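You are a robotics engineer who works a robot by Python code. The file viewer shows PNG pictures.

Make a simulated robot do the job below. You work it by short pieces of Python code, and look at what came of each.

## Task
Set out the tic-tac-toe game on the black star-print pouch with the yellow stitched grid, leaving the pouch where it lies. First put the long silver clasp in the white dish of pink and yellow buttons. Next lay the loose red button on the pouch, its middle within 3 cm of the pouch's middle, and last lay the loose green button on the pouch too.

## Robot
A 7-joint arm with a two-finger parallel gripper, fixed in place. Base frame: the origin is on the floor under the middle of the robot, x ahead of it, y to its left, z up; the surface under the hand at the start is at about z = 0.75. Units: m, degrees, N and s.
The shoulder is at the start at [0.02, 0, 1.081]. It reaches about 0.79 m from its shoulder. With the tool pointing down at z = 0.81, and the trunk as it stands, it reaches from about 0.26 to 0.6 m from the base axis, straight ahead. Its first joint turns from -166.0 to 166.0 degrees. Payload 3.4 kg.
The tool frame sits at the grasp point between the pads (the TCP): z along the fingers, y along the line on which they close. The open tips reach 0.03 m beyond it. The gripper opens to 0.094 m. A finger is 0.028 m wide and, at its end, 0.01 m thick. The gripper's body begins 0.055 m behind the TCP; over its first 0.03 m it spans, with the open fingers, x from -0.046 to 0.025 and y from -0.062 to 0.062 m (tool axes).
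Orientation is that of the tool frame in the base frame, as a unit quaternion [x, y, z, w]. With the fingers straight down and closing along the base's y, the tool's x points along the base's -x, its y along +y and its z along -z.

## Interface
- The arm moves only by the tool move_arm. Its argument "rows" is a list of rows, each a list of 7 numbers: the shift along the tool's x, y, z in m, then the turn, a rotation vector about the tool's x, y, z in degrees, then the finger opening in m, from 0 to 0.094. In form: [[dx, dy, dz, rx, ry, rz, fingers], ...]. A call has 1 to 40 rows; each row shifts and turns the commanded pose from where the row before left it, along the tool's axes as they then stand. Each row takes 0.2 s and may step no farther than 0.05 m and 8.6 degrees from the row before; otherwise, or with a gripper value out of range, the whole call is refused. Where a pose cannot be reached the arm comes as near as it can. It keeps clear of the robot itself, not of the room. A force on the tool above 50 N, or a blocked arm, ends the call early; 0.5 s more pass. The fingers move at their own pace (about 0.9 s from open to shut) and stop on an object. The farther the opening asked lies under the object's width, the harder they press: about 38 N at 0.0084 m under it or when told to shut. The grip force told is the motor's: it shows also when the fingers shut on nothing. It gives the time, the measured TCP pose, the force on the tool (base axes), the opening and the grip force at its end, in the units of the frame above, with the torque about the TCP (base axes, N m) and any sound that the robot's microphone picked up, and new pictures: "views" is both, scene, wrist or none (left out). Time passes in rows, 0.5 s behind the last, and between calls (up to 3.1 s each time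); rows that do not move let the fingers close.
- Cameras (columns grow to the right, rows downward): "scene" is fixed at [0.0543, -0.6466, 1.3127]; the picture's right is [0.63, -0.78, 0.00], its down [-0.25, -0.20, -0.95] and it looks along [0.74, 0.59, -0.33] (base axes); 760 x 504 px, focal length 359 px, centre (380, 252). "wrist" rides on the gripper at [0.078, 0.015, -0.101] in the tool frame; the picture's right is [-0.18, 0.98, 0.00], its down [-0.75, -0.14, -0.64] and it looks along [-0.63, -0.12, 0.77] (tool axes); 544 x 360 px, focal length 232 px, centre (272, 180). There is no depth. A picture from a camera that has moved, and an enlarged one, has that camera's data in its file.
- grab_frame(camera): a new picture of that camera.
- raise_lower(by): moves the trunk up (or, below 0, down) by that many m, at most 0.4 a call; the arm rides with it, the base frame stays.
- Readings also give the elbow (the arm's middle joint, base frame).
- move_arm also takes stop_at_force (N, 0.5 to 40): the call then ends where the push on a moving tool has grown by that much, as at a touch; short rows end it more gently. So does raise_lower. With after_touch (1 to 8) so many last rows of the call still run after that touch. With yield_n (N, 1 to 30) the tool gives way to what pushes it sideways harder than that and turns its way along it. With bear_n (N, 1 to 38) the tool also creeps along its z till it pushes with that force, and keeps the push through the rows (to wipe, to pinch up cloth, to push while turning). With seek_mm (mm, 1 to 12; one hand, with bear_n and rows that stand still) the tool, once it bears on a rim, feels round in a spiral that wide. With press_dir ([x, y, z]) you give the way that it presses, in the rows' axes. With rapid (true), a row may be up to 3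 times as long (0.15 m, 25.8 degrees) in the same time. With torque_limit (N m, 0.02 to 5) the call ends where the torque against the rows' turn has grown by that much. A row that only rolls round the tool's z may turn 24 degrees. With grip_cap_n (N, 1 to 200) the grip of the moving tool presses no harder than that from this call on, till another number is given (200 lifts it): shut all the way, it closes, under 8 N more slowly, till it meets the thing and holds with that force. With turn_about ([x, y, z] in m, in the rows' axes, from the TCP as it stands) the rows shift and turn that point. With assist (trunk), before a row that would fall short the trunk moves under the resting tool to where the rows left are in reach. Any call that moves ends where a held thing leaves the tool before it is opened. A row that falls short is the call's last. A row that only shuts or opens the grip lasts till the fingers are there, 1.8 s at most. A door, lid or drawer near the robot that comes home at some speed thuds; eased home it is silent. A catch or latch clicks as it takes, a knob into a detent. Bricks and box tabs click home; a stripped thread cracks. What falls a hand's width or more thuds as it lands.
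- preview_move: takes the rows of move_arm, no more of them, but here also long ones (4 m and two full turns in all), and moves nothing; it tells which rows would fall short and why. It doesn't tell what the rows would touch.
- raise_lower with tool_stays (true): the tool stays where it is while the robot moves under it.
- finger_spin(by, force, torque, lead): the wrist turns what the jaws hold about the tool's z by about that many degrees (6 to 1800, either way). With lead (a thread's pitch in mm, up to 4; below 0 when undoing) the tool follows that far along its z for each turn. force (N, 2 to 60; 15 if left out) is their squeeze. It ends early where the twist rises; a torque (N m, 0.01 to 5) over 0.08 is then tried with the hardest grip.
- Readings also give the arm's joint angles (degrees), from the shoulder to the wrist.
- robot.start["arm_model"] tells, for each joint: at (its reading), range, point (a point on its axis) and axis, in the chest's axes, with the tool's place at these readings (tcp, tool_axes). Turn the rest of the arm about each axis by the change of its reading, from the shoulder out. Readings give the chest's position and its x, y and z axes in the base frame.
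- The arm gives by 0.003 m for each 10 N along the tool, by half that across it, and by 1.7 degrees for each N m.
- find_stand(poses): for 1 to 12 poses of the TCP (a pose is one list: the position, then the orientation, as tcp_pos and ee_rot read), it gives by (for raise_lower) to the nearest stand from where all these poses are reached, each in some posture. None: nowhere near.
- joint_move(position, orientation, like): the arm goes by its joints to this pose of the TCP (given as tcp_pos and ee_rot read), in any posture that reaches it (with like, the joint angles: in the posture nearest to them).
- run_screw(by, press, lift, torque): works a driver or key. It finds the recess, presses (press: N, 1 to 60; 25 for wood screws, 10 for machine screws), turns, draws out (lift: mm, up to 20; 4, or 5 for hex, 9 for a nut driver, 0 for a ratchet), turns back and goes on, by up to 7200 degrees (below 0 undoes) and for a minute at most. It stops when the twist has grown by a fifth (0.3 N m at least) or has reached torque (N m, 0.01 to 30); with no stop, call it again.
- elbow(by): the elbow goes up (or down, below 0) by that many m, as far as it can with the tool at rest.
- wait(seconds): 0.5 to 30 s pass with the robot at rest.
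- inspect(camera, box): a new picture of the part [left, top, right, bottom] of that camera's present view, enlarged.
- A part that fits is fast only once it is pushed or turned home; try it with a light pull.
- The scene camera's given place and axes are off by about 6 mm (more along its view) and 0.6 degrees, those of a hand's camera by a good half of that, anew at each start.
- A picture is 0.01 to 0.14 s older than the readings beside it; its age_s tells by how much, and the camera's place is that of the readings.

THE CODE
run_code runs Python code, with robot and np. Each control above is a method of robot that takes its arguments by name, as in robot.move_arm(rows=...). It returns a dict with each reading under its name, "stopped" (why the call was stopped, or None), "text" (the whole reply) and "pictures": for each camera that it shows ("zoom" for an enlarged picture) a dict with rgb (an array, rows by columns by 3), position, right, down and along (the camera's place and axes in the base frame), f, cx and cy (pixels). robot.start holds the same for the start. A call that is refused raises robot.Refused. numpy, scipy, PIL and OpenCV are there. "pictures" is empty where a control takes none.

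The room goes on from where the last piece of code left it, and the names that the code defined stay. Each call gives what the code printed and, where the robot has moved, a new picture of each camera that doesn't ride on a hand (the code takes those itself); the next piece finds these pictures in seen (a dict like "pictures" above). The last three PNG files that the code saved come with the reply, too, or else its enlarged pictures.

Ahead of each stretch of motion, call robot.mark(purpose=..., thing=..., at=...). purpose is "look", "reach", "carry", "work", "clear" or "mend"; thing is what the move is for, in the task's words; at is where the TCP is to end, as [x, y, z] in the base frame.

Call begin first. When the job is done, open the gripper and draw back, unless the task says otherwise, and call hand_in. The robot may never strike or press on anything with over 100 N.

Request:
begin()

```text
The code runs in /workdir/runs/start0.
time: 0.0
tcp_pos: [0.3285, 0.2367, 0.969]
ee_rot: [0.0, 1.0, -0.001, 0.0]
ft_force: [0.1, 0.1, -0.5]
wrist_torque: [0.0, 0.03, 0.01]
width: 0.0939
grip_force: 0.0
joint angles: [-36.8, 29.6, 1.0, 108.3, 0.7, 42.0, 37.3]
elbow: [0.1712, 0.1121, 1.3414]
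trunk travel left (down, up): [-0.2, 0.186]
chest position: [0.0013, 0.0015, 1.0803]
chest axes: [[1.0, -0.0002, -0.0012], [0.0002, 1.0, -0.0015], [0.0012, 0.0015, 1.0]]
at 0 s; pictures: scene
```

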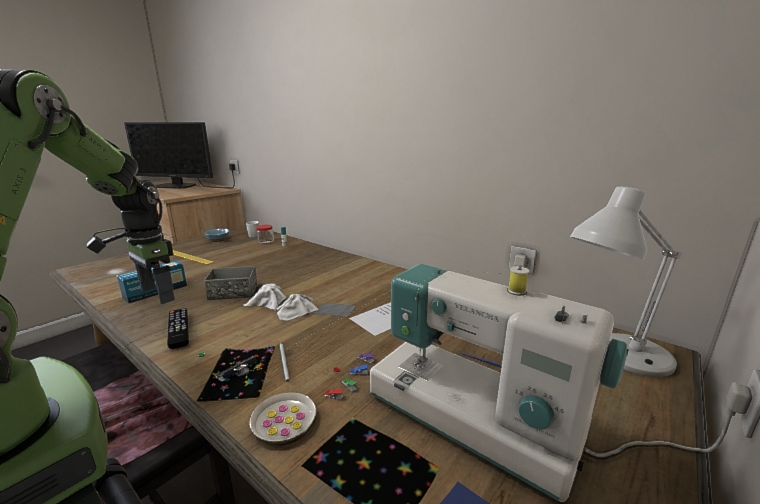

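```python
from PIL import Image
import numpy as np
print(robot.start.keys())
print({k:v for k,v in robot.start.items() if k not in('pictures','text')})
def save(p,name,scale=1):
    im=Image.fromarray(p['rgb'])
    if scale!=1: im=im.resize((int(im.width*scale),int(im.height*scale)),Image.LANCZOS)
    im.save(name)
z1=robot.inspect(camera='scene',box=[180,325,300,415])['pictures']['zoom']; save(z1,'z1.png')
z2=robot.inspect(camera='scene',box=[230,330,400,460])['pictures']['zoom']; save(z2,'z2.png')
w=robot.grab_frame(camera='wrist')['pictures']['wrist']; save(w,'w.png',2)
print({k:v for k,v in z1.items() if k!='rgb'}, z1['rgb'].shape)
print({k:v for k,v in w.items() if k!='rgb'})
```

```text
dict_keys(['stopped', 'text', 'time', 'tcp_pos', 'ee_rot', 'ft_force', 'wrist_torque', 'width', 'grip_force', 'joint angles', 'elbow', 'trunk travel left (down, up)', 'chest position', 'chest axes', 'pictures', 'arm_model'])
{'stopped': None, 'time': 0.0, 'tcp_pos': [0.3285, 0.2367, 0.969], 'ee_rot': [0.0, 1.0, -0.001, 0.0], 'ft_force': [0.1, 0.1, -0.5], 'wrist_torque': [0.0, 0.03, 0.01], 'width': 0.0939, 'grip_force': 0.0, 'joint angles': [-36.8, 29.6, 1.0, 108.3, 0.7, 42.0, 37.3], 'elbow': [0.1712, 0.1121, 1.3414], 'trunk travel left (down, up)': [-0.2, 0.186], 'chest position': [0.0013, 0.0015, 1.0803], 'chest axes': [[1.0, -0.0002, -0.0012], [0.0002, 1.0, -0.0015], [0.0012, 0.0015, 1.0]], 'arm_model': {'at': [-36.81, 29.64, 1.03, 108.29, 0.66, 42.04, 37.27], 'range': [[-164.0, 164.0], [-84.0, 118.0], [-147.0, 147.0], [2.0, 147.0], [-84.0, 84.0], [-115.0, 115.0], [-172.0, 172.0]], 'point': [[0.0189, -0.0014, -0.1535], [0.0187, -0.0017, 0.0008], [0.0568, 0.0268, 0.0848], [0.1695, 0.1118, 0.2639], [0.2874, 0.2043, 0.1497], [0.3258, 0.2336, 0.0965], [0.3259, 0.2337, 0.0265]], 'axis':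 [[0.0012, 0.0015, -1.0], [-0.5992, 0.8006, 0.0005], [0.3949, 0.295, 0.87], [-0.6116, 0.7911, 0.0094], [-0.5901, -0.4483, -0.6715], [-0.6055, 0.7958, 0.0008], [0.0014, 0.0021, -1.0]], 'slides': [False, False, False, False, False, False, False], 'tcp': [0.3261, 0.234, -0.1085], 'tool_axes': [[-1.0, 0.0002, -0.0014], [0.0002, 1.0, 0.0021], [0.0014, 0.0021, -1.0]]}}
{'position': array([ 0.0543, -0.6466,  1.3127]), 'right': array([ 0.6264, -0.7795,  0.    ]), 'down': array([-0.2545, -0.2045, -0.9452]), 'along': array([ 0.7368,  0.5921, -0.3264]), 'f': 2012.9, 'cx': 1164.0, 'cy': -408.8, 'age_s': 0.102} (504, 760, 3)
{'position': array([0.2506, 0.2508, 1.0704]), 'right': array([ 0.1836,  0.983 , -0.0017]), 'down': array([ 0.7539, -0.1397,  0.642 ]), 'along': array([ 0.6308, -0.1191, -0.7667]), 'f': 232.1, 'cx': 272.0, 'cy': 180.0, 'age_s': 0.086}
at 0 s; pictures: z1.png, z2.png, w.png
```

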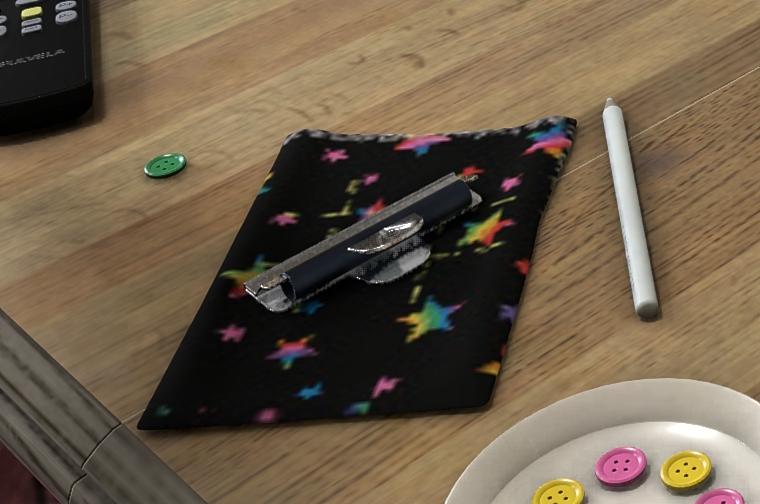

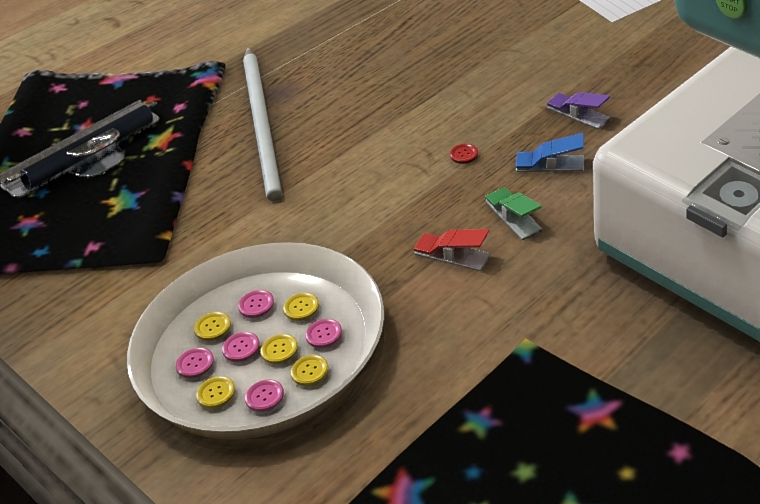

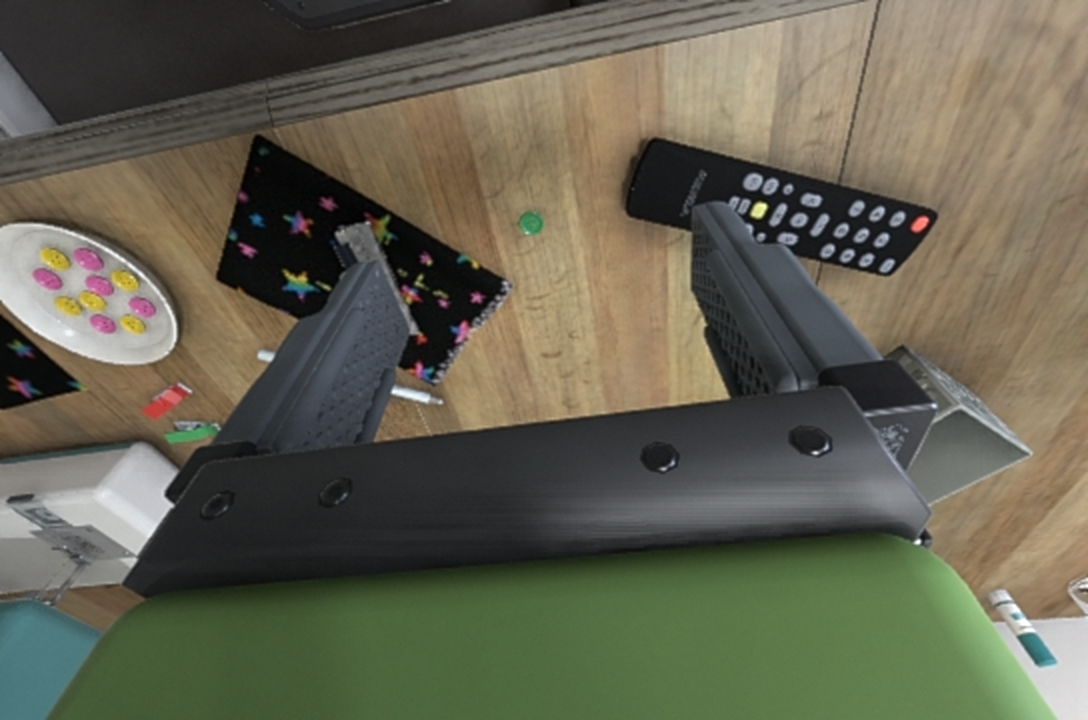

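```python
def ray(p,u,v):
    d=p['along']+p['right']*(u-p['cx'])/p['f']+p['down']*(v-p['cy'])/p['f']
    return np.array(p['position']),d/np.linalg.norm(d)
def onz(p,u,v,z):
    o,d=ray(p,u,v); return o+d*(z-o[2])/d[2]
def proj(p,X):
    r=np.array(X)-p['position']; zz=r@p['along']
    return np.array([p['cx']+p['f']*(r@p['right'])/zz,p['cy']+p['f']*(r@p['down'])/zz])
def tri(*obs):
    A=np.zeros((3,3));b=np.zeros(3);R=[]
    for p,u,v in obs:
        o,d=ray(p,u,v);M=np.eye(3)-np.outer(d,d);A+=M;b+=M@o;R.append((o,M))
    X=np.linalg.solve(A,b)
    return X,[round(float(np.linalg.norm(M@(X-o))),4) for o,M in R]
np.set_printoptions(precision=4,suppress=True)
z3=robot.inspect(camera='scene',box=[212,348,268,388])['pictures']['zoom']; save(z3,'z3.png',1.5)
w2=robot.inspect(camera='wrist',box=[100,55,280,205])['pictures']['zoom']; save(w2,'w2.png',1.5)
w3=robot.inspect(camera='wrist',box=[0,90,150,240])['pictures']['zoom']; save(w3,'w3.png',1.5)
print(w2['rgb'].shape,w3['rgb'].shape,z3['rgb'].shape)
print('green',tri((z1,165,165),(w,530/2,223/2)))
print('pouch c1',tri((z1,138,429),(w,258/2,134/2)))
print('pouch c2',tri((z1,490,405),(w,217/2,277/2)))
print('pouch c3',tri((z1,577,119),(w,436/2,385/2)))
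print('pouch c4',tri((z1,293,131),(w,512/2,285/2)))
print('pen tip',tri((z1,610,98),(w,443/2,402/2)))
print('red',onz(z2,464,153,0.752))
```

```text
(360, 544, 3) (360, 544, 3) (504, 760, 3)
green (array([0.3844, 0.2152, 0.7547]), [0.0007, 0.0007])
pouch c1 (array([0.2959, 0.057 , 0.7526]), [0.0009, 0.0009])
pouch c2 (array([ 0.3872, -0.0365,  0.7505]), [0.0031, 0.0031])
pouch c3 (array([0.5255, 0.0964, 0.754 ]), [0.0023, 0.0023])
pouch c4 (array([0.4328, 0.1911, 0.7561]), [0.0025, 0.0025])
pen tip (array([0.5456, 0.0968, 0.7559]), [0.0017, 0.0017])
red [ 0.5645 -0.1001  0.752 ]
at 0 s; pictures: z3.png, w2.png, w3.png
```

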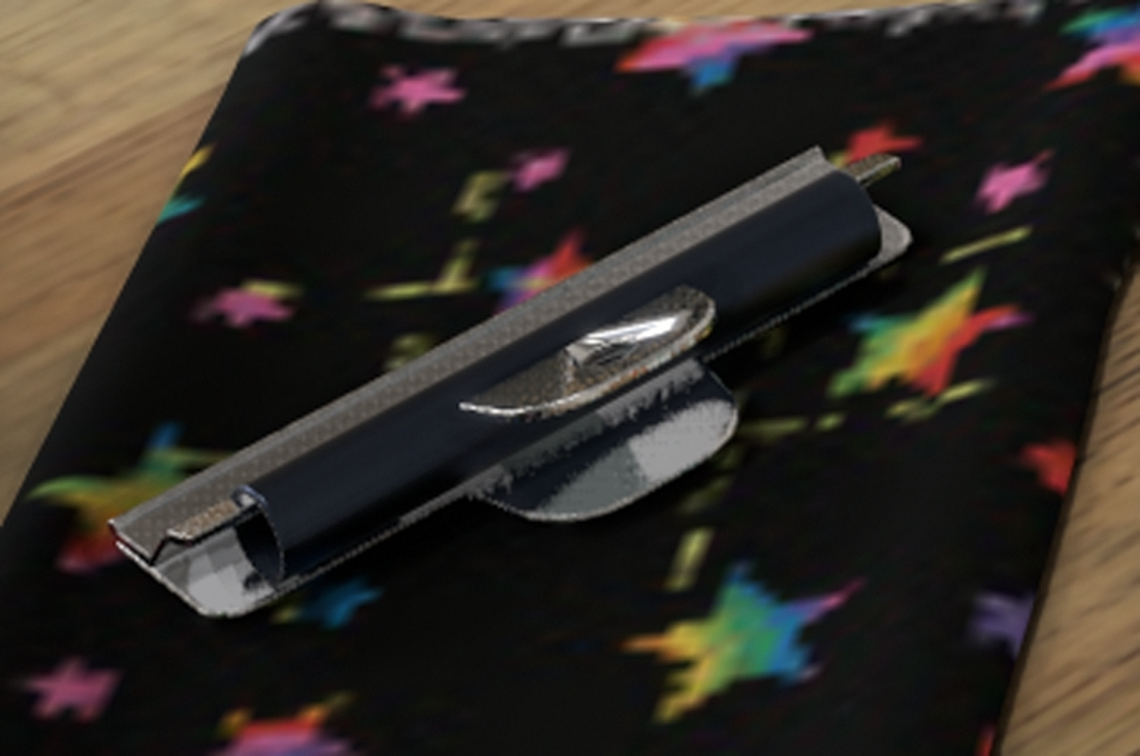

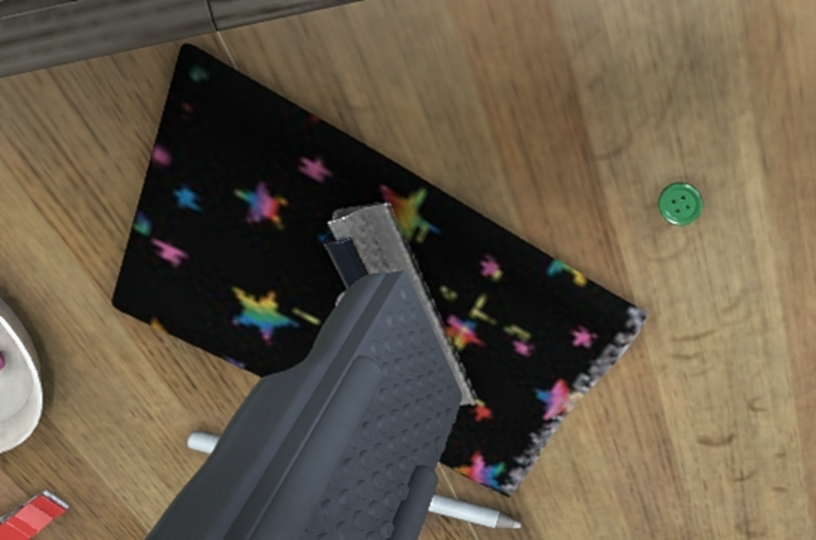

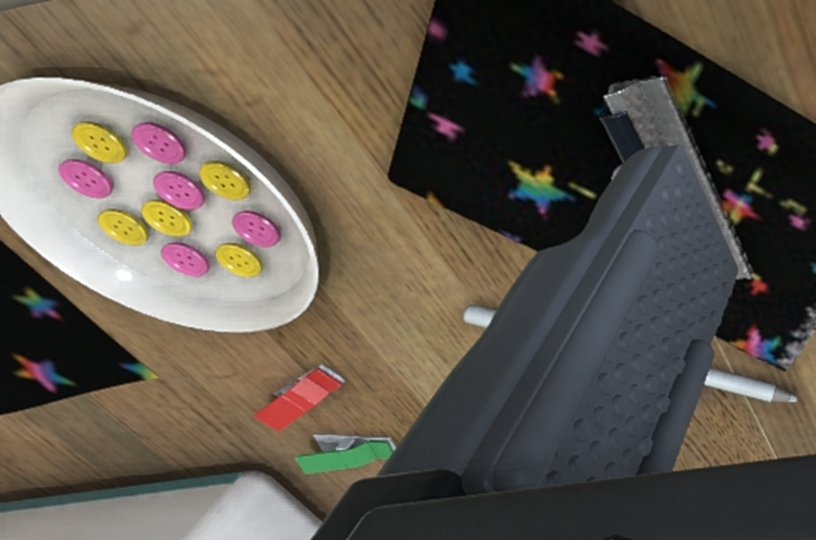

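```python
s=1.5
print('jawL',tri((z3,115/s,533/s),(w2,388/s,204/s)))
print('jawR',tri((z3,820/s,150/s),(w2,475/s,402/s)))
print('topplate L corner',tri((z3,172/s,535/s),(w2,329/s,222/s)))
print('cyl top L',tri((z3,245/s,490/s),(w2,338/s,241/s)))
for n,(u,v) in dict(jawL=(115,540),jawR=(820,158),botL=(215,617),botR=(912,240),h1=(470,497),h2=(700,360),htip=(655,490),htip2=(560,520),htip3=(738,420)).items():
    print(n,onz(z3,u/s,v/s,0.757))
# dish buttons
for a,b in [((212,325),(225,181)),((256,303),(257,229)),((300,305),(238,260)),((323,332),(185,259)),((309,370),(122,227)),((264,395),(86,178)),((215,391),(99,142)),((194,361),(159,143)),((241,346),(179,189)),((279,348),(167,218))]:
    print(tri((z2,*a),(w3,b[0]/s,b[1]/s)))
for z in (0.765,0.77,0.775):
    print(z,[onz(z2,u,v,z)[:2] for u,v in [(128,355),(383,305),(290,243),(215,432),(175,275),(340,385)]])
    print(z,[onz(w3,u/s,v/s,z)[:2] for u,v in [(30,78),(200,128),(318,270),(250,331),(100,285),(0,215)]])
print('red clip',tri((z2,488,229),(w3,278/s,431/s)))
print('pen end',tri((z2,274,196),(w3,467/s,314/s)))
print('cloth corner',tri((z2,527,340),(w3,158/s,377/s)))
```

```text
jawL (array([0.3635, 0.1024, 0.755 ]), [0.0007, 0.0007])
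jawR (array([0.4627, 0.1019, 0.7562]), [0.0016, 0.0016])
topplate L corner (array([0.362 , 0.082 , 0.7659]), [0.0004, 0.0004])
cyl top L (array([0.3707, 0.0819, 0.7665]), [0.0013, 0.0013])
jawL [0.3625 0.0986 0.757 ]
jawR [0.4631 0.1004 0.757 ]
botL [0.3628 0.0751 0.757 ]
botR [0.4604 0.0746 0.757 ]
h1 [0.3948 0.0717 0.757 ]
h2 [0.4283 0.0738 0.757 ]
htip [0.4101 0.0547 0.757 ]
htip2 [0.3994 0.0588 0.757 ]
htip3 [0.4245 0.059  0.757 ]
(array([ 0.3732, -0.1031,  0.7561]), [0.0017, 0.0017])
(array([ 0.3977, -0.1081,  0.7557]), [0.0018, 0.0018])
(array([ 0.411 , -0.1286,  0.7564]), [0.002, 0.002])
(array([ 0.4064, -0.1531,  0.7559]), [0.0022, 0.0022])
(array([ 0.3858, -0.1673,  0.7556]), [0.002, 0.002])
(array([ 0.3616, -0.1621,  0.7553]), [0.0021, 0.0021])
(array([ 0.3476, -0.1413,  0.7558]), [0.0019, 0.0019])
(array([ 0.3524, -0.1167,  0.756 ]), [0.0019, 0.0019])
(array([ 0.3737, -0.1268,  0.7554]), [0.0022, 0.0022])
(array([ 0.3854, -0.1435,  0.7556]), [0.002, 0.002])
0.765 [array([ 0.331 , -0.0952]), array([ 0.4355, -0.1702]), array([ 0.4346, -0.0934]), array([ 0.3301, -0.1699]), array([ 0.3792, -0.0646]), array([ 0.386 , -0.1943])]
0.765 [array([ 0.3147, -0.1317]), array([ 0.3449, -0.0837]), array([ 0.4159, -0.0853]), array([ 0.4423, -0.1424]), array([ 0.4052, -0.1899]), array([ 0.3648, -0.2002])]
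0.77 [array([ 0.3285, -0.1002]), array([ 0.432 , -0.1746]), array([ 0.4311, -0.0984]), array([ 0.3276, -0.1743]), array([ 0.3762, -0.0699]), array([ 0.3829, -0.1984])]
0.77 [array([ 0.3137, -0.1255]), array([ 0.3433, -0.0783]), array([ 0.4132, -0.0798]), array([ 0.4391, -0.1359]), array([ 0.4027, -0.1827]), array([ 0.3629, -0.1928])]
0.775 [array([ 0.326 , -0.1052]), array([ 0.4286, -0.1789]), array([ 0.4276, -0.1035]), array([ 0.3251, -0.1786]), array([ 0.3732, -0.0752]), array([ 0.3799, -0.2026])]
0.775 [array([ 0.3126, -0.1192]), array([ 0.3418, -0.0728]), array([ 0.4105, -0.0743]), array([ 0.436 , -0.1295]), array([ 0.4001, -0.1755]), array([ 0.3611, -0.1854])]
red clip (array([ 0.507 , -0.1766,  0.7684]), [0.0023, 0.0023])
pen end (array([ 0.4598, -0.0436,  0.7549]), [0.0012, 0.0012])
cloth corner (array([ 0.4743, -0.2362,  0.7494]), [0.0024, 0.0024])
at 0 s; pictures: none, as the robot has not moved
```

```python
sc=robot.grab_frame(camera='scene')['pictures']['scene']
z4=robot.inspect(camera='scene',box=[300,250,480,420])['pictures']['zoom']; save(z4,'z4.png',1.5)
w4=robot.inspect(camera='wrist',box=[0,190,150,360])['pictures']['zoom']; save(w4,'w4.png',1.5)
z5=robot.inspect(camera='scene',box=[315,350,381,402])['pictures']['zoom']; save(z5,'z5.png')
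def onplane(p,u,v,ax,val):
    o,d=ray(p,u,v); return o+d*(val-o[ax])/d[ax]
for uv in [(620,385),(600,392),(640,372)]:
    print('upper lever',onplane(z3,uv[0]/s,uv[1]/s,0,0.412))
for n,(u,v) in dict(blue1=(516,170),blue2=(584,170),purple1=(547,110),purple2=(608,126),green1=(487,200),green2=(535,236),red1=(415,255),red2=(484,268),machine=(597,247),redL=(450,155),redR=(479,152)).items():
    print(n,onz(z2,u,v,0.751))
print(onz(z1,144,169,0.753),onz(z1,187,161,0.753))
print(robot.find_stand(poses=[[0.565,-0.1,0.78,0,1,0,0],[0.412,0.08,0.785,0,1,0,0],[0.38,-0.134,0.79,0,1,0,0],[0.565,-0.1,0.85,0,1,0,0]])['text'])
```

```text
upper lever [0.412  0.0634 0.7676]
upper lever [0.412  0.0688 0.764 ]
upper lever [0.412  0.0578 0.7722]
blue1 [ 0.5739 -0.1363  0.751 ]
blue2 [ 0.6005 -0.1693  0.751 ]
purple1 [ 0.6319 -0.1099  0.751 ]
purple2 [ 0.644  -0.1526  0.751 ]
green1 [ 0.5425 -0.1419  0.751 ]
green2 [ 0.5374 -0.1858  0.751 ]
red1 [ 0.4828 -0.1429  0.751 ]
red2 [ 0.5001 -0.1811  0.751 ]
machine [ 0.5531 -0.2199  0.751 ]
redL [ 0.5585 -0.0936  0.751 ]
redR [ 0.5721 -0.1058  0.751 ]
[0.3786 0.2227 0.753 ] [0.3942 0.2133 0.753 ]
by: None
at 0 s; pictures: scene, z4.png, w4.png, z5.png
```

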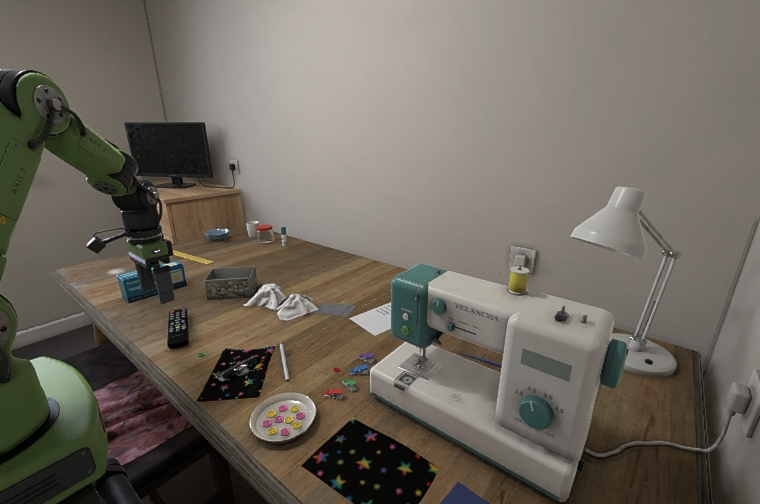

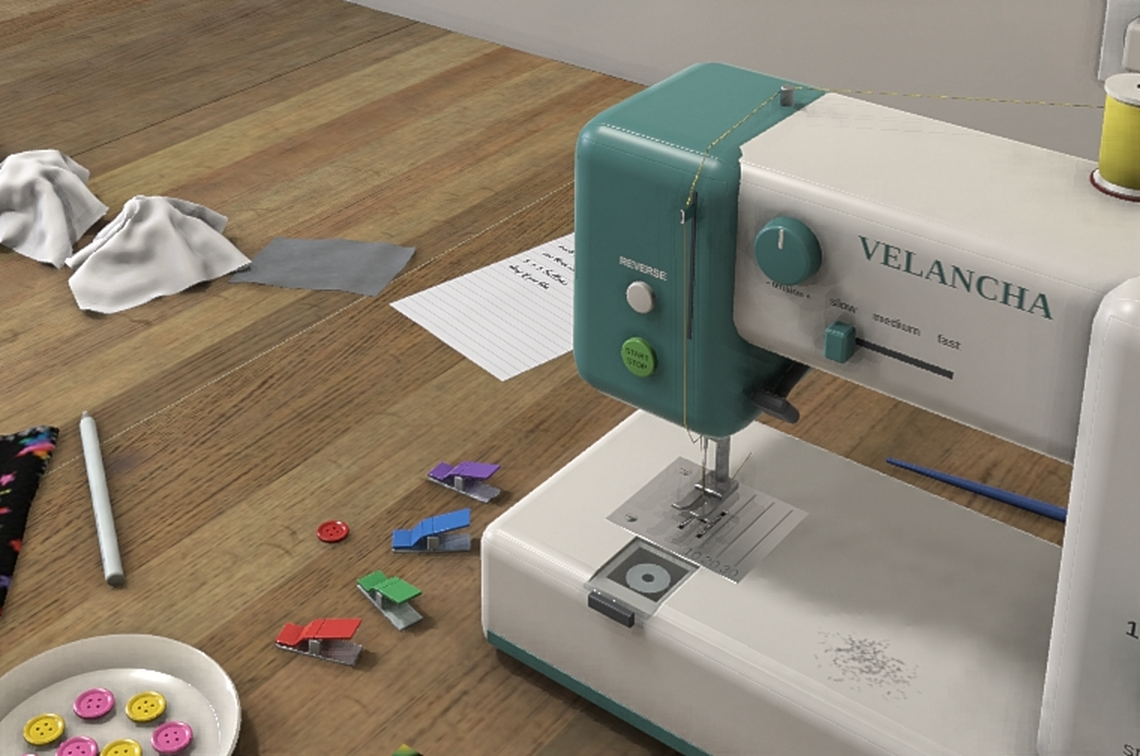

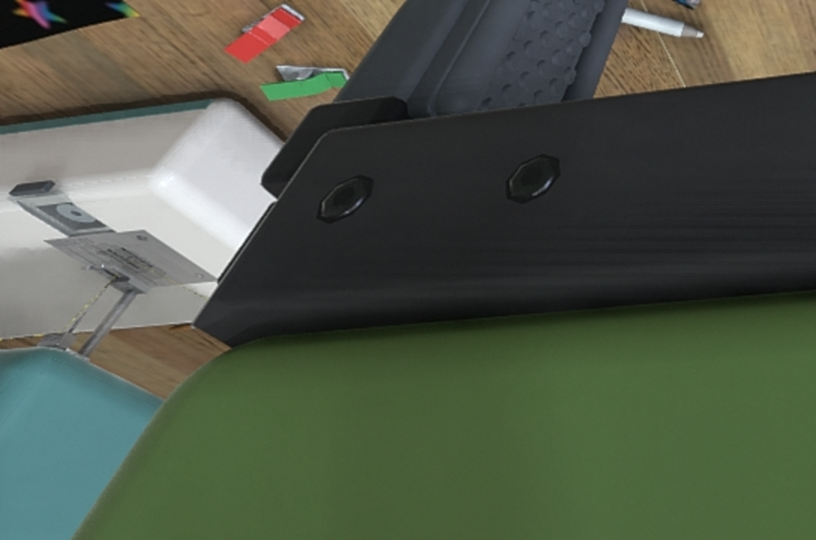

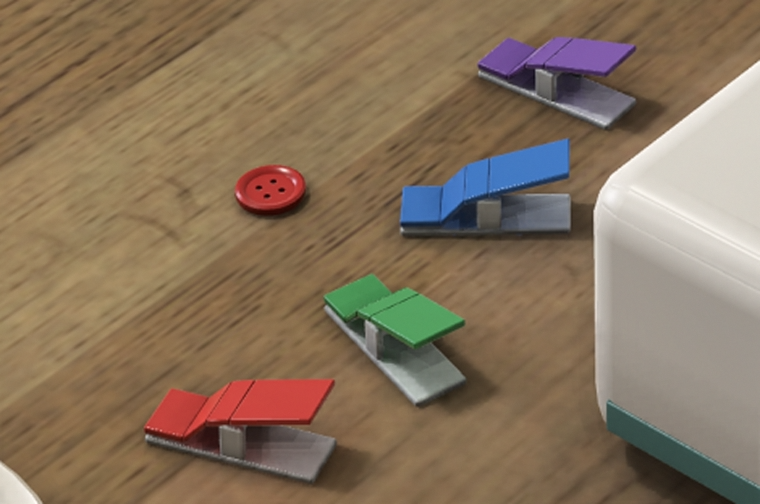

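```python
from scipy.spatial.transform import Rotation as Rot, Slerp
R0=Rot.from_quat([0,1,0,0])
def ori(yaw=0,tilt=0):
    # yaw about base z; tilt>0 : fingers lean outward (+x) about the closing axis
    return Rot.from_euler('z',yaw,degrees=True)*Rot.from_euler('y',-tilt,degrees=True)*R0
for P in [[0.565,-0.1,0.78],[0.412,0.08,0.785],[0.38,-0.134,0.79],[0.565,-0.1,0.85],[0.565,-0.1,0.81],[0.385,0.216,0.78]]:
    print(P,[robot.find_stand(poses=[P+list(ori(0,t).as_quat())])['text'] for t in (0,5,10,20)])
def rel(p0,R_0,p1,R_1,f):
    return list(R_0.inv().apply(np.array(p1)-np.array(p0)))+list((R_0.inv()*R_1).as_rotvec(degrees=True))+[f]
p0=np.array(robot.start['tcp_pos']);Rs=Rot.from_quat(robot.start['ee_rot'])
wp=[([0.412,0.08,0.85],ori()),([0.412,0.08,0.785],ori()),([0.412,0.08,0.83],ori()),([0.38,-0.134,0.83],ori()),([0.38,-0.134,0.79],ori()),([0.38,-0.134,0.83],ori()),([0.565,-0.1,0.83],ori()),([0.565,-0.1,0.78],ori())]
rows=[];pp,RR=p0,Rs
for p,R in wp: rows.append(rel(pp,RR,p,R,0.06));pp,RR=p,R
print(robot.preview_move(rows=rows)['text'])
```

```text
[0.565, -0.1, 0.78] ['by: None', 'by: -0.1', 'by: -0.1', 'by: -0.1']
[0.412, 0.08, 0.785] ['by: 0.0', 'by: 0.0', 'by: 0.0', 'by: 0.0']
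[0.38, -0.134, 0.79] ['by: 0.0', 'by: 0.0', 'by: 0.0', 'by: 0.0']
[0.565, -0.1, 0.85] ['by: None', 'by: 0.0', 'by: 0.0', 'by: 0.0']
[0.565, -0.1, 0.81] ['by: None', 'by: 0.0', 'by: 0.0', 'by: -0.1']
[0.385, 0.216, 0.78] ['by: 0.0', 'by: 0.0', 'by: 0.0', 'by: 0.0']
every row is in reach
at 0 s; pictures: scene
```

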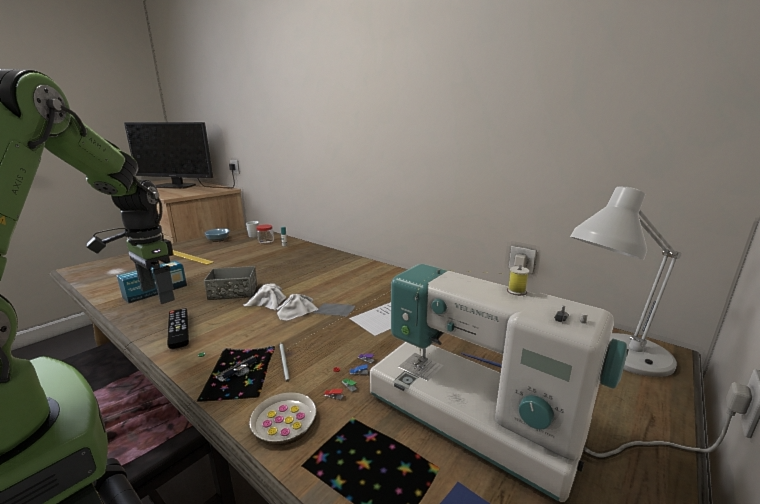

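```python
from scipy.interpolate import PchipInterpolator
state=dict(p=np.array(robot.start['tcp_pos']),R=Rot.from_quat(robot.start['ee_rot']),f=0.094)
def upd(r):
    state['p']=np.array(r['tcp_pos']);state['R']=Rot.from_quat(r['ee_rot']);state['last']=r
def plan(wps,R1=None,f=None,step=0.035,frange=(0,1),rrange=(0,1),nmin=2):
    p0,Ra,f0=state['p'],state['R'],state['f']
    R1=Ra if R1 is None else R1; f=f0 if f is None else f
    P=np.array([p0]+[np.array(w,float) for w in wps])
    d=np.r_[0,np.cumsum(np.linalg.norm(np.diff(P,axis=0),axis=1)+1e-9)]
    cur=PchipInterpolator(d/d[-1],P)
    ang=(Ra.inv()*R1).magnitude()*180/np.pi
    n=max(nmin,int(np.ceil(d[-1]/step*1.3)),int(np.ceil(ang/6*1.3/(rrange[1]-rrange[0]))))
    sl=Slerp([0,1],Rot.concatenate([Ra,R1]))
    while True:
        t=np.linspace(0,1,n+1); u=0.4*t+0.6*(3*t**2-2*t**3)
        rows=[];pp,RR=p0,Ra
        for k in u[1:]:
            k=min(k,1.0)
            p=cur(k);R=sl(np.clip((k-rrange[0])/(rrange[1]-rrange[0]),0,1))
            ff=f0+(f-f0)*np.clip((k-frange[0])/(frange[1]-frange[0]),0,1)
            rows.append([float(x) for x in rel(pp,RR,p,R,ff)]);pp,RR=p,R
        A=np.array(rows)
        if np.linalg.norm(A[:,:3],axis=1).max()<0.048 and np.linalg.norm(A[:,3:6],axis=1).max()<8.3: return rows
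        n+=1
def show(r):
    print({k:r.get(k) for k in ('stopped','time','tcp_pos','ee_rot','ft_force','wrist_torque','width','grip_force','joint angles')})
def go(wps,R1=None,f=None,views=None,kw={},**pk):
    rows=plan(wps,R1,f,**pk)
    a=dict(rows=rows,**kw)
    if views: a['views']=views
    r=robot.move_arm(**a); upd(r); state['f']=rows[-1][6]; show(r); return r
robot.mark(purpose='reach',thing='long silver clasp',at=[0.412,0.08,0.786])
r=go([[0.40,0.10,0.88],[0.412,0.08,0.835]],ori(),0.068,views='wrist')
wa=r['pictures']['wrist'];save(wa,'wa.png',2)
za=robot.inspect(camera='wrist',box=[180,70,364,200])['pictures']['zoom']; save(za,'za.png',2)
zs=robot.inspect(camera='scene',box=[180,310,300,410])['pictures']['zoom']; save(zs,'zs.png',1.5)
```

```text
{'stopped': None, 'time': 3.0, 'tcp_pos': [0.4105, 0.0795, 0.8342], 'ee_rot': [-0.001, 1.0, 0.002, 0.0], 'ft_force': [-0.1, -0.8, 0.3], 'wrist_torque': [-0.02, -0.04, 0.02], 'width': 0.0677, 'grip_force': 0.1, 'joint angles': [-16.1, 49.4, -8.3, 108.3, -7.1, 22.4, 13.3]}
at 3 s; pictures: scene, wa.png, za.png, zs.png
```

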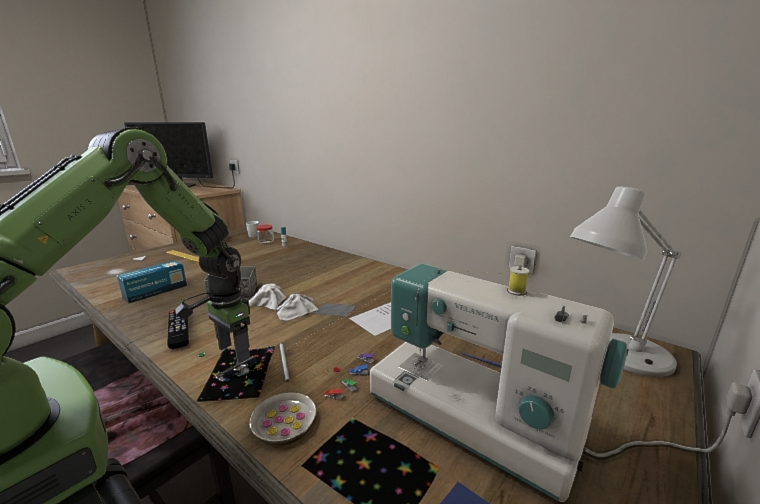

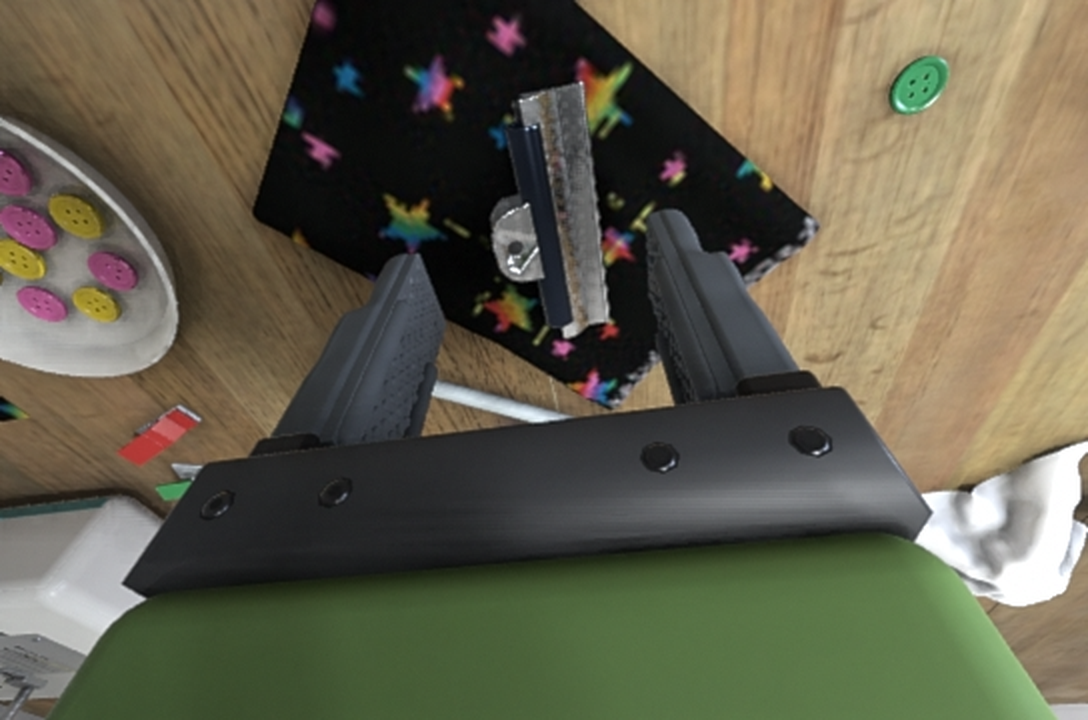

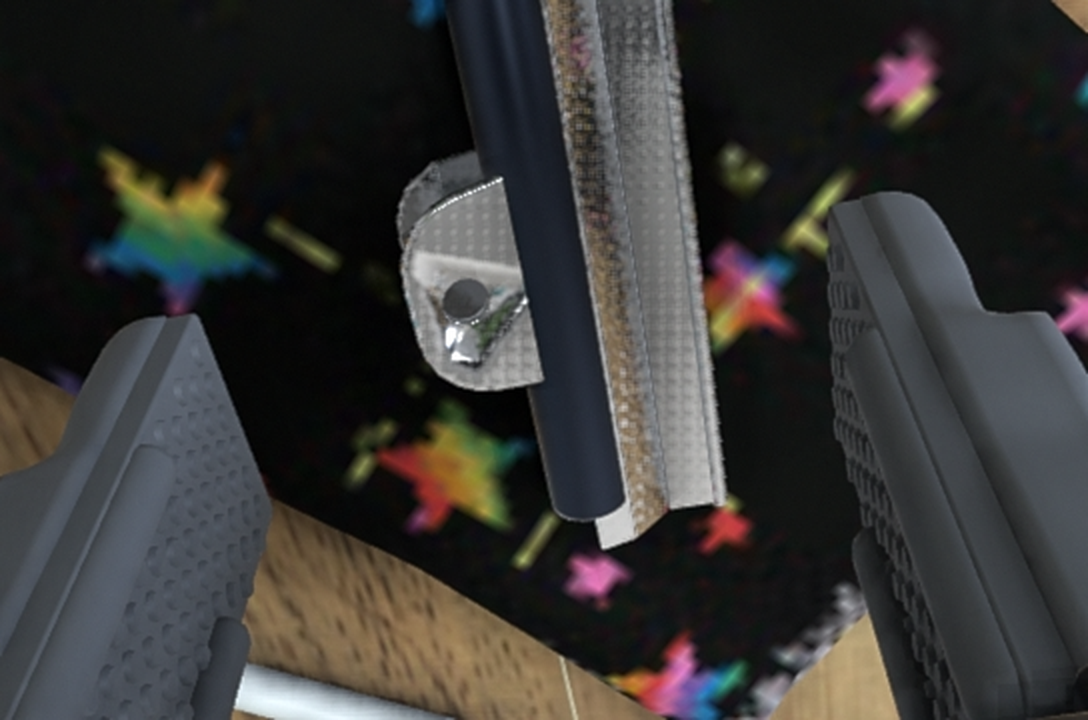

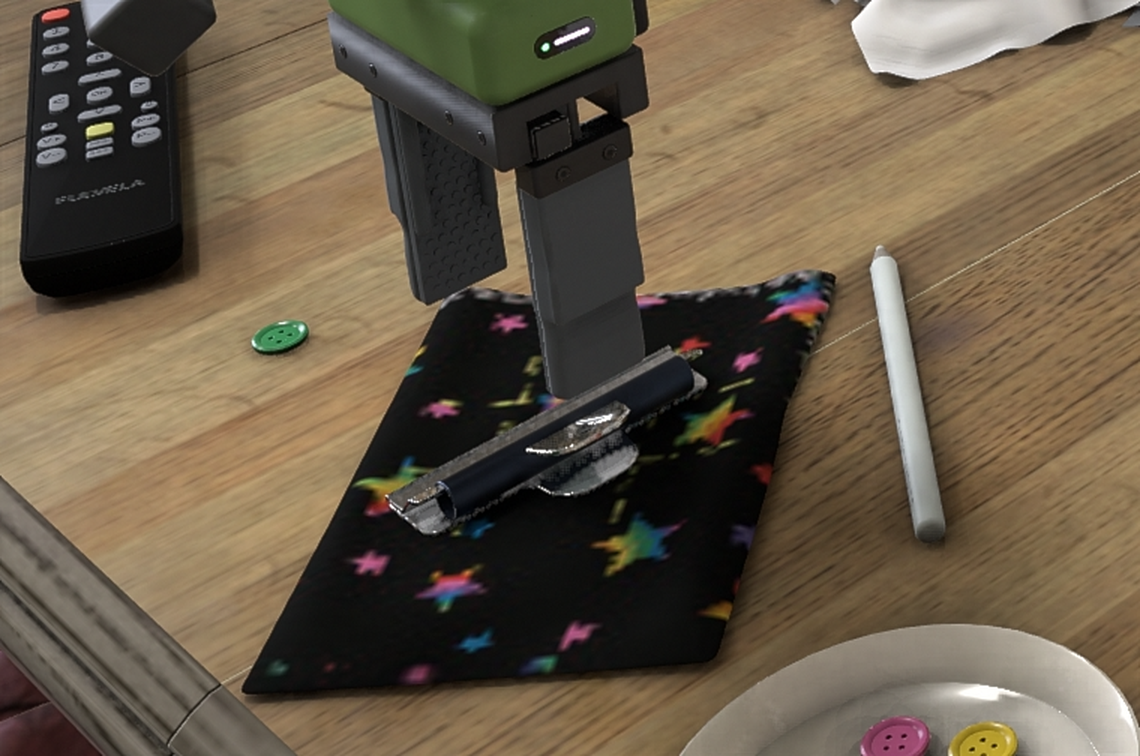

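```python
def toolpt(x,y,z): return state['p']+state['R'].apply([x,y,z])
h=0.0677/2
for x in (0.014,-0.014):
  for y in (-h,h):
    X=toolpt(x,y,0.03); print(x,y,X,'za',proj(za,X)*2,'zs',proj(zs,X)*1.5)
print('jawL',tri((z3,115/s,533/s),(wa,583/2,82/2)), tri((w2,388/s,204/s),(wa,583/2,82/2)))
print('jawR',tri((z3,820/s,150/s),(za,722/2,503/2)), tri((w2,475/s,402/s),(za,722/2,503/2)))
print('top plate R',tri((z3,898/s,160/s),(za,603/2,548/2)))
print('top plate L',tri((z3,172/s,535/s),(wa,520/2,96/2)),tri((w2,329/s,222/s),(wa,520/2,96/2)))
print('green',tri((z1,165,165),(wa,919/2,85/2)),tri((w,530/2,223/2),(wa,919/2,85/2)))
print('star',tri((z1,432,319),(za,182/2,230/2)),tri((w2,260/s,312/s),(za,182/2,230/2)))
print('pinkstar',tri((z1,232,332),(wa,506/2,35/2)),tri((w2,314/s,168/s),(wa,506/2,35/2)))
print('pinkstar2',tri((z1,284,219),(wa,673/2,168/2)),tri((w2,490/s,267/s),(wa,673/2,168/2)))
print('corner2',tri((z1,490,405),(wa,254/2,214/2)),tri((w2,113/s,304/s),(wa,254/2,214/2)))
for z in (0.757,0.765,0.77,0.775): print(z,onz(za,403/2,270/2,z),onz(za,398/2,215/2,z))
zb=robot.inspect(camera='wrist',box=[225,30,325,110])['pictures']['zoom']; save(zb,'zb.png',2)
```

```text
0.014 -0.03385 [0.3966 0.0457 0.8041] za [240.567  358.9903] zs [561.0311 388.6804]
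0.014 0.03385 [0.3964 0.1134 0.8043] za [829.4855 256.9252] zs [444.6213 306.6298]
-0.014 -0.03385 [0.4246 0.0458 0.8041] za [312.6221 548.6808] zs [643.0266 345.6939]
-0.014 0.03385 [0.4244 0.1135 0.8043] za [839.9701 467.5583] zs [525.6424 267.4809]
jawL (array([0.3625, 0.1014, 0.756 ]), [0.0012, 0.0012]) (array([0.3623, 0.1021, 0.7543]), [0.0007, 0.0007])
jawR (array([0.4623, 0.1006, 0.7573]), [0.0012, 0.0012]) (array([0.4633, 0.1008, 0.7532]), [0.0004, 0.0004])
top plate R (array([0.4619, 0.0797, 0.7653]), [0.0011, 0.0011])
top plate L (array([0.3606, 0.0804, 0.7672]), [0.001, 0.001]) (array([0.3612, 0.0808, 0.7641]), [0.0011, 0.0011])
green (array([0.3841, 0.2145, 0.7555]), [0.0007, 0.0007]) (array([0.3837, 0.2153, 0.7546]), [0.0001, 0.0001])
star (array([0.4017, 0.0252, 0.7522]), [0.0021, 0.0021]) (array([0.3992, 0.0263, 0.7534]), [0.0001, 0.0001])
pinkstar (array([0.3449, 0.0788, 0.7557]), [0.0011, 0.0011]) (array([0.3444, 0.079 , 0.7522]), [0.0004, 0.0004])
pinkstar2 (array([0.3965, 0.1313, 0.7566]), [0.001, 0.001]) (array([0.3968, 0.1322, 0.7534]), [0.0002, 0.0002])
corner2 (array([ 0.3866, -0.038 ,  0.7524]), [0.0028, 0.0028]) (array([ 0.3853, -0.0386,  0.7491]), [0.0008, 0.0008])
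0.757 [0.4098 0.0578 0.757 ] [0.4014 0.0592 0.757 ]
0.765 [0.4064 0.0594 0.765 ] [0.3983 0.0607 0.765 ]
0.77 [0.4042 0.0603 0.77  ] [0.3964 0.0617 0.77  ]
0.775 [0.402  0.0613 0.775 ] [0.3944 0.0626 0.775 ]
at 3 s; pictures: zb.png
```

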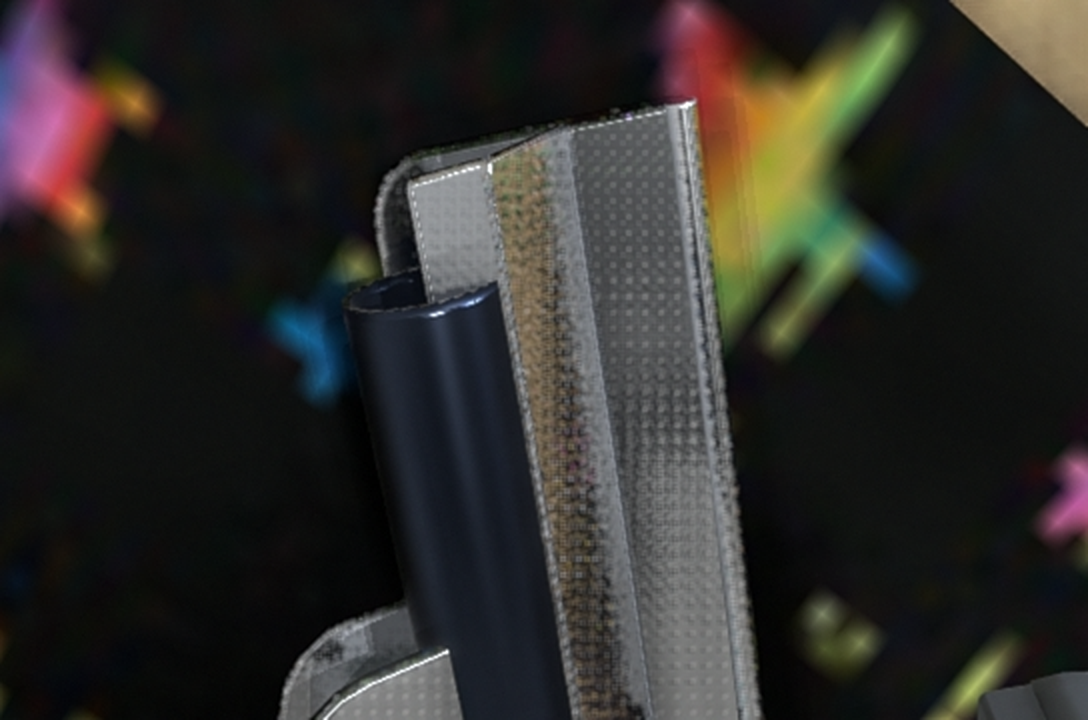

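```python
X,e=tri((za,831/2,205/2),(zs,428/s,303/s));print(X,e,state['R'].inv().apply(X-state['p']))
for uv,y in [((831,205),h),((195,316),-h),((272,500),-h)]:
    X=onplane(za,uv[0]/2,uv[1]/2,1,state['p'][1]+y);print(uv,state['R'].inv().apply(X-state['p']))
    X=onz(za,uv[0]/2,uv[1]/2,state['p'][2]-0.03);print('  z',state['R'].inv().apply(X-state['p']))
for uv in [(428,303),(507,267),(555,398)]:
    X=onz(zs,uv[0]/s,uv[1]/s,state['p'][2]-0.03);print('  scene',state['R'].inv().apply(X-state['p']))
zc=robot.inspect(camera='scene',box=[212,325,272,380])['pictures']['zoom']; save(zc,'zc.png',1.5)
```

```text
[0.3901 0.1132 0.8083] [0.0012, 0.0012] [0.0203 0.0336 0.0261]
(831, 205) [0.0214 0.0338 0.0266]
  z [0.0198 0.0343 0.0301]
(195, 316) [ 0.0238 -0.0339  0.0217]
  z [ 0.0202 -0.037   0.0299]
(272, 500) [-0.0013 -0.0339  0.0231]
  z [-0.0056 -0.0365  0.0299]
  scene [0.0161 0.0402 0.0302]
  scene [-0.0105  0.0392  0.0302]
  scene [ 0.0177 -0.0367  0.0299]
at 3 s; pictures: zc.png
```

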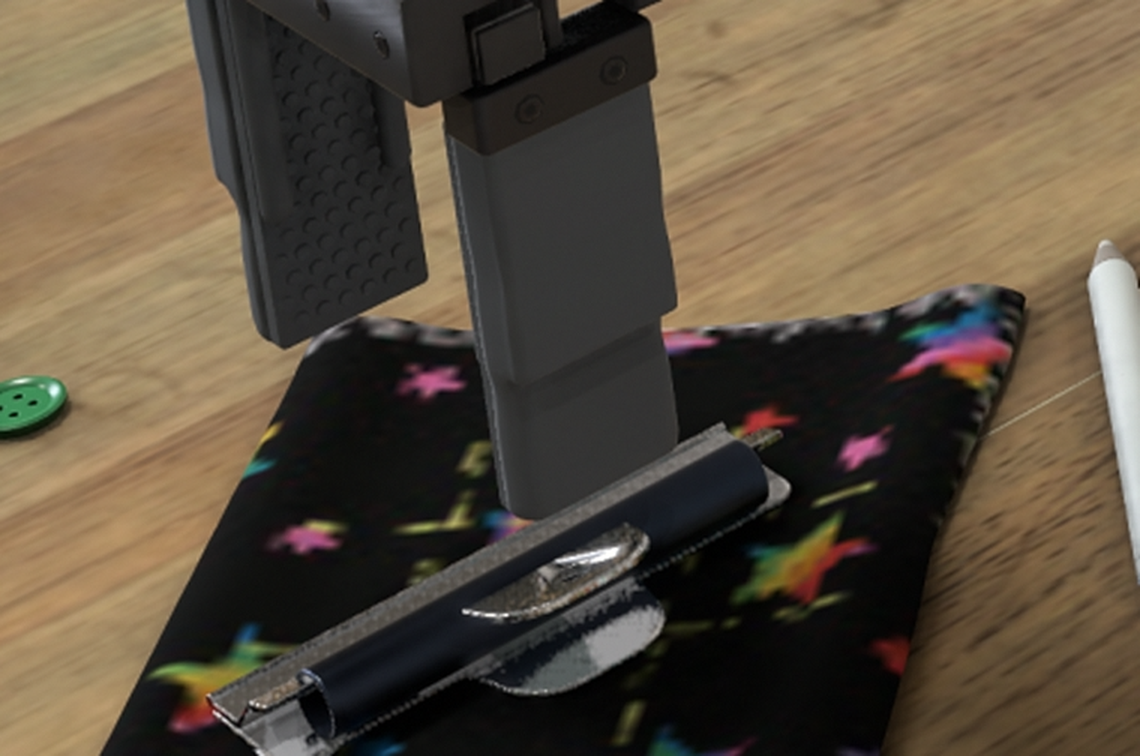

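```python
robot.mark(purpose='reach',thing='long silver clasp',at=[0.417,0.0805,0.785])
r=go([[0.417,0.0805,0.81],[0.417,0.0805,0.7905]],ori(),0.062,step=0.02)
def touch(n=12,d=0.001,F=2.5,**kw):
    dv=state['R'].inv().apply([0,0,-d])
    rows=[[*map(float,dv),0,0,0,state['f']] for _ in range(n)]
    r=robot.move_arm(rows=rows,stop_at_force=F,**kw);upd(r);show(r);return r
r=touch(11,views='wrist')
print(r['text'])
wb=r['pictures']['wrist'];save(wb,'wb.png',2)
zs=robot.inspect(camera='scene',box=[205,335,275,395])['pictures']['zoom']; save(zs,'zs.png',1.5)
```

```text
{'stopped': None, 'time': 4.1, 'tcp_pos': [0.4156, 0.08, 0.7923], 'ee_rot': [-0.001, 1.0, -0.002, -0.001], 'ft_force': [0.2, 0.0, 0.3], 'wrist_torque': [-0.01, -0.01, 0.01], 'width': 0.0619, 'grip_force': 0.0, 'joint angles': [-15.9, 56.6, -7.7, 104.7, -6.6, 18.8, 13.6]}
{'stopped': None, 'time': 6.8, 'tcp_pos': [0.4175, 0.0812, 0.7825], 'ee_rot': [-0.001, 1.0, -0.002, 0.0], 'ft_force': [-0.2, -0.2, 0.0], 'wrist_torque': [-0.04, -0.02, 0.0], 'width': 0.0619, 'grip_force': 0.0, 'joint angles': [-15.8, 58.3, -7.6, 103.7, -6.5, 18.1, 13.8]}
time: 6.8
tcp_pos: [0.4175, 0.0812, 0.7825]
ee_rot: [-0.001, 1.0, -0.002, 0.0]
ft_force: [-0.2, -0.2, 0.0]
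wrist_torque: [-0.04, -0.02, 0.0]
width: 0.0619
grip_force: 0.0
joint angles: [-15.8, 58.3, -7.6, 103.7, -6.5, 18.1, 13.8]
elbow: [0.3003, 0.0749, 1.2192]
joints allow a turn about the tool's z of: [170.0, -200.0]
trunk travel left (down, up): [-0.2, 0.186]
chest position: [0.0023, 0.0013, 1.0784]
chest axes: [[1.0, 0.0, -0.0018], [0.0, 1.0, -0.001], [0.0018, 0.001, 1.0]]
at 7 s; pictures: scene, wb.png, zs.png
```

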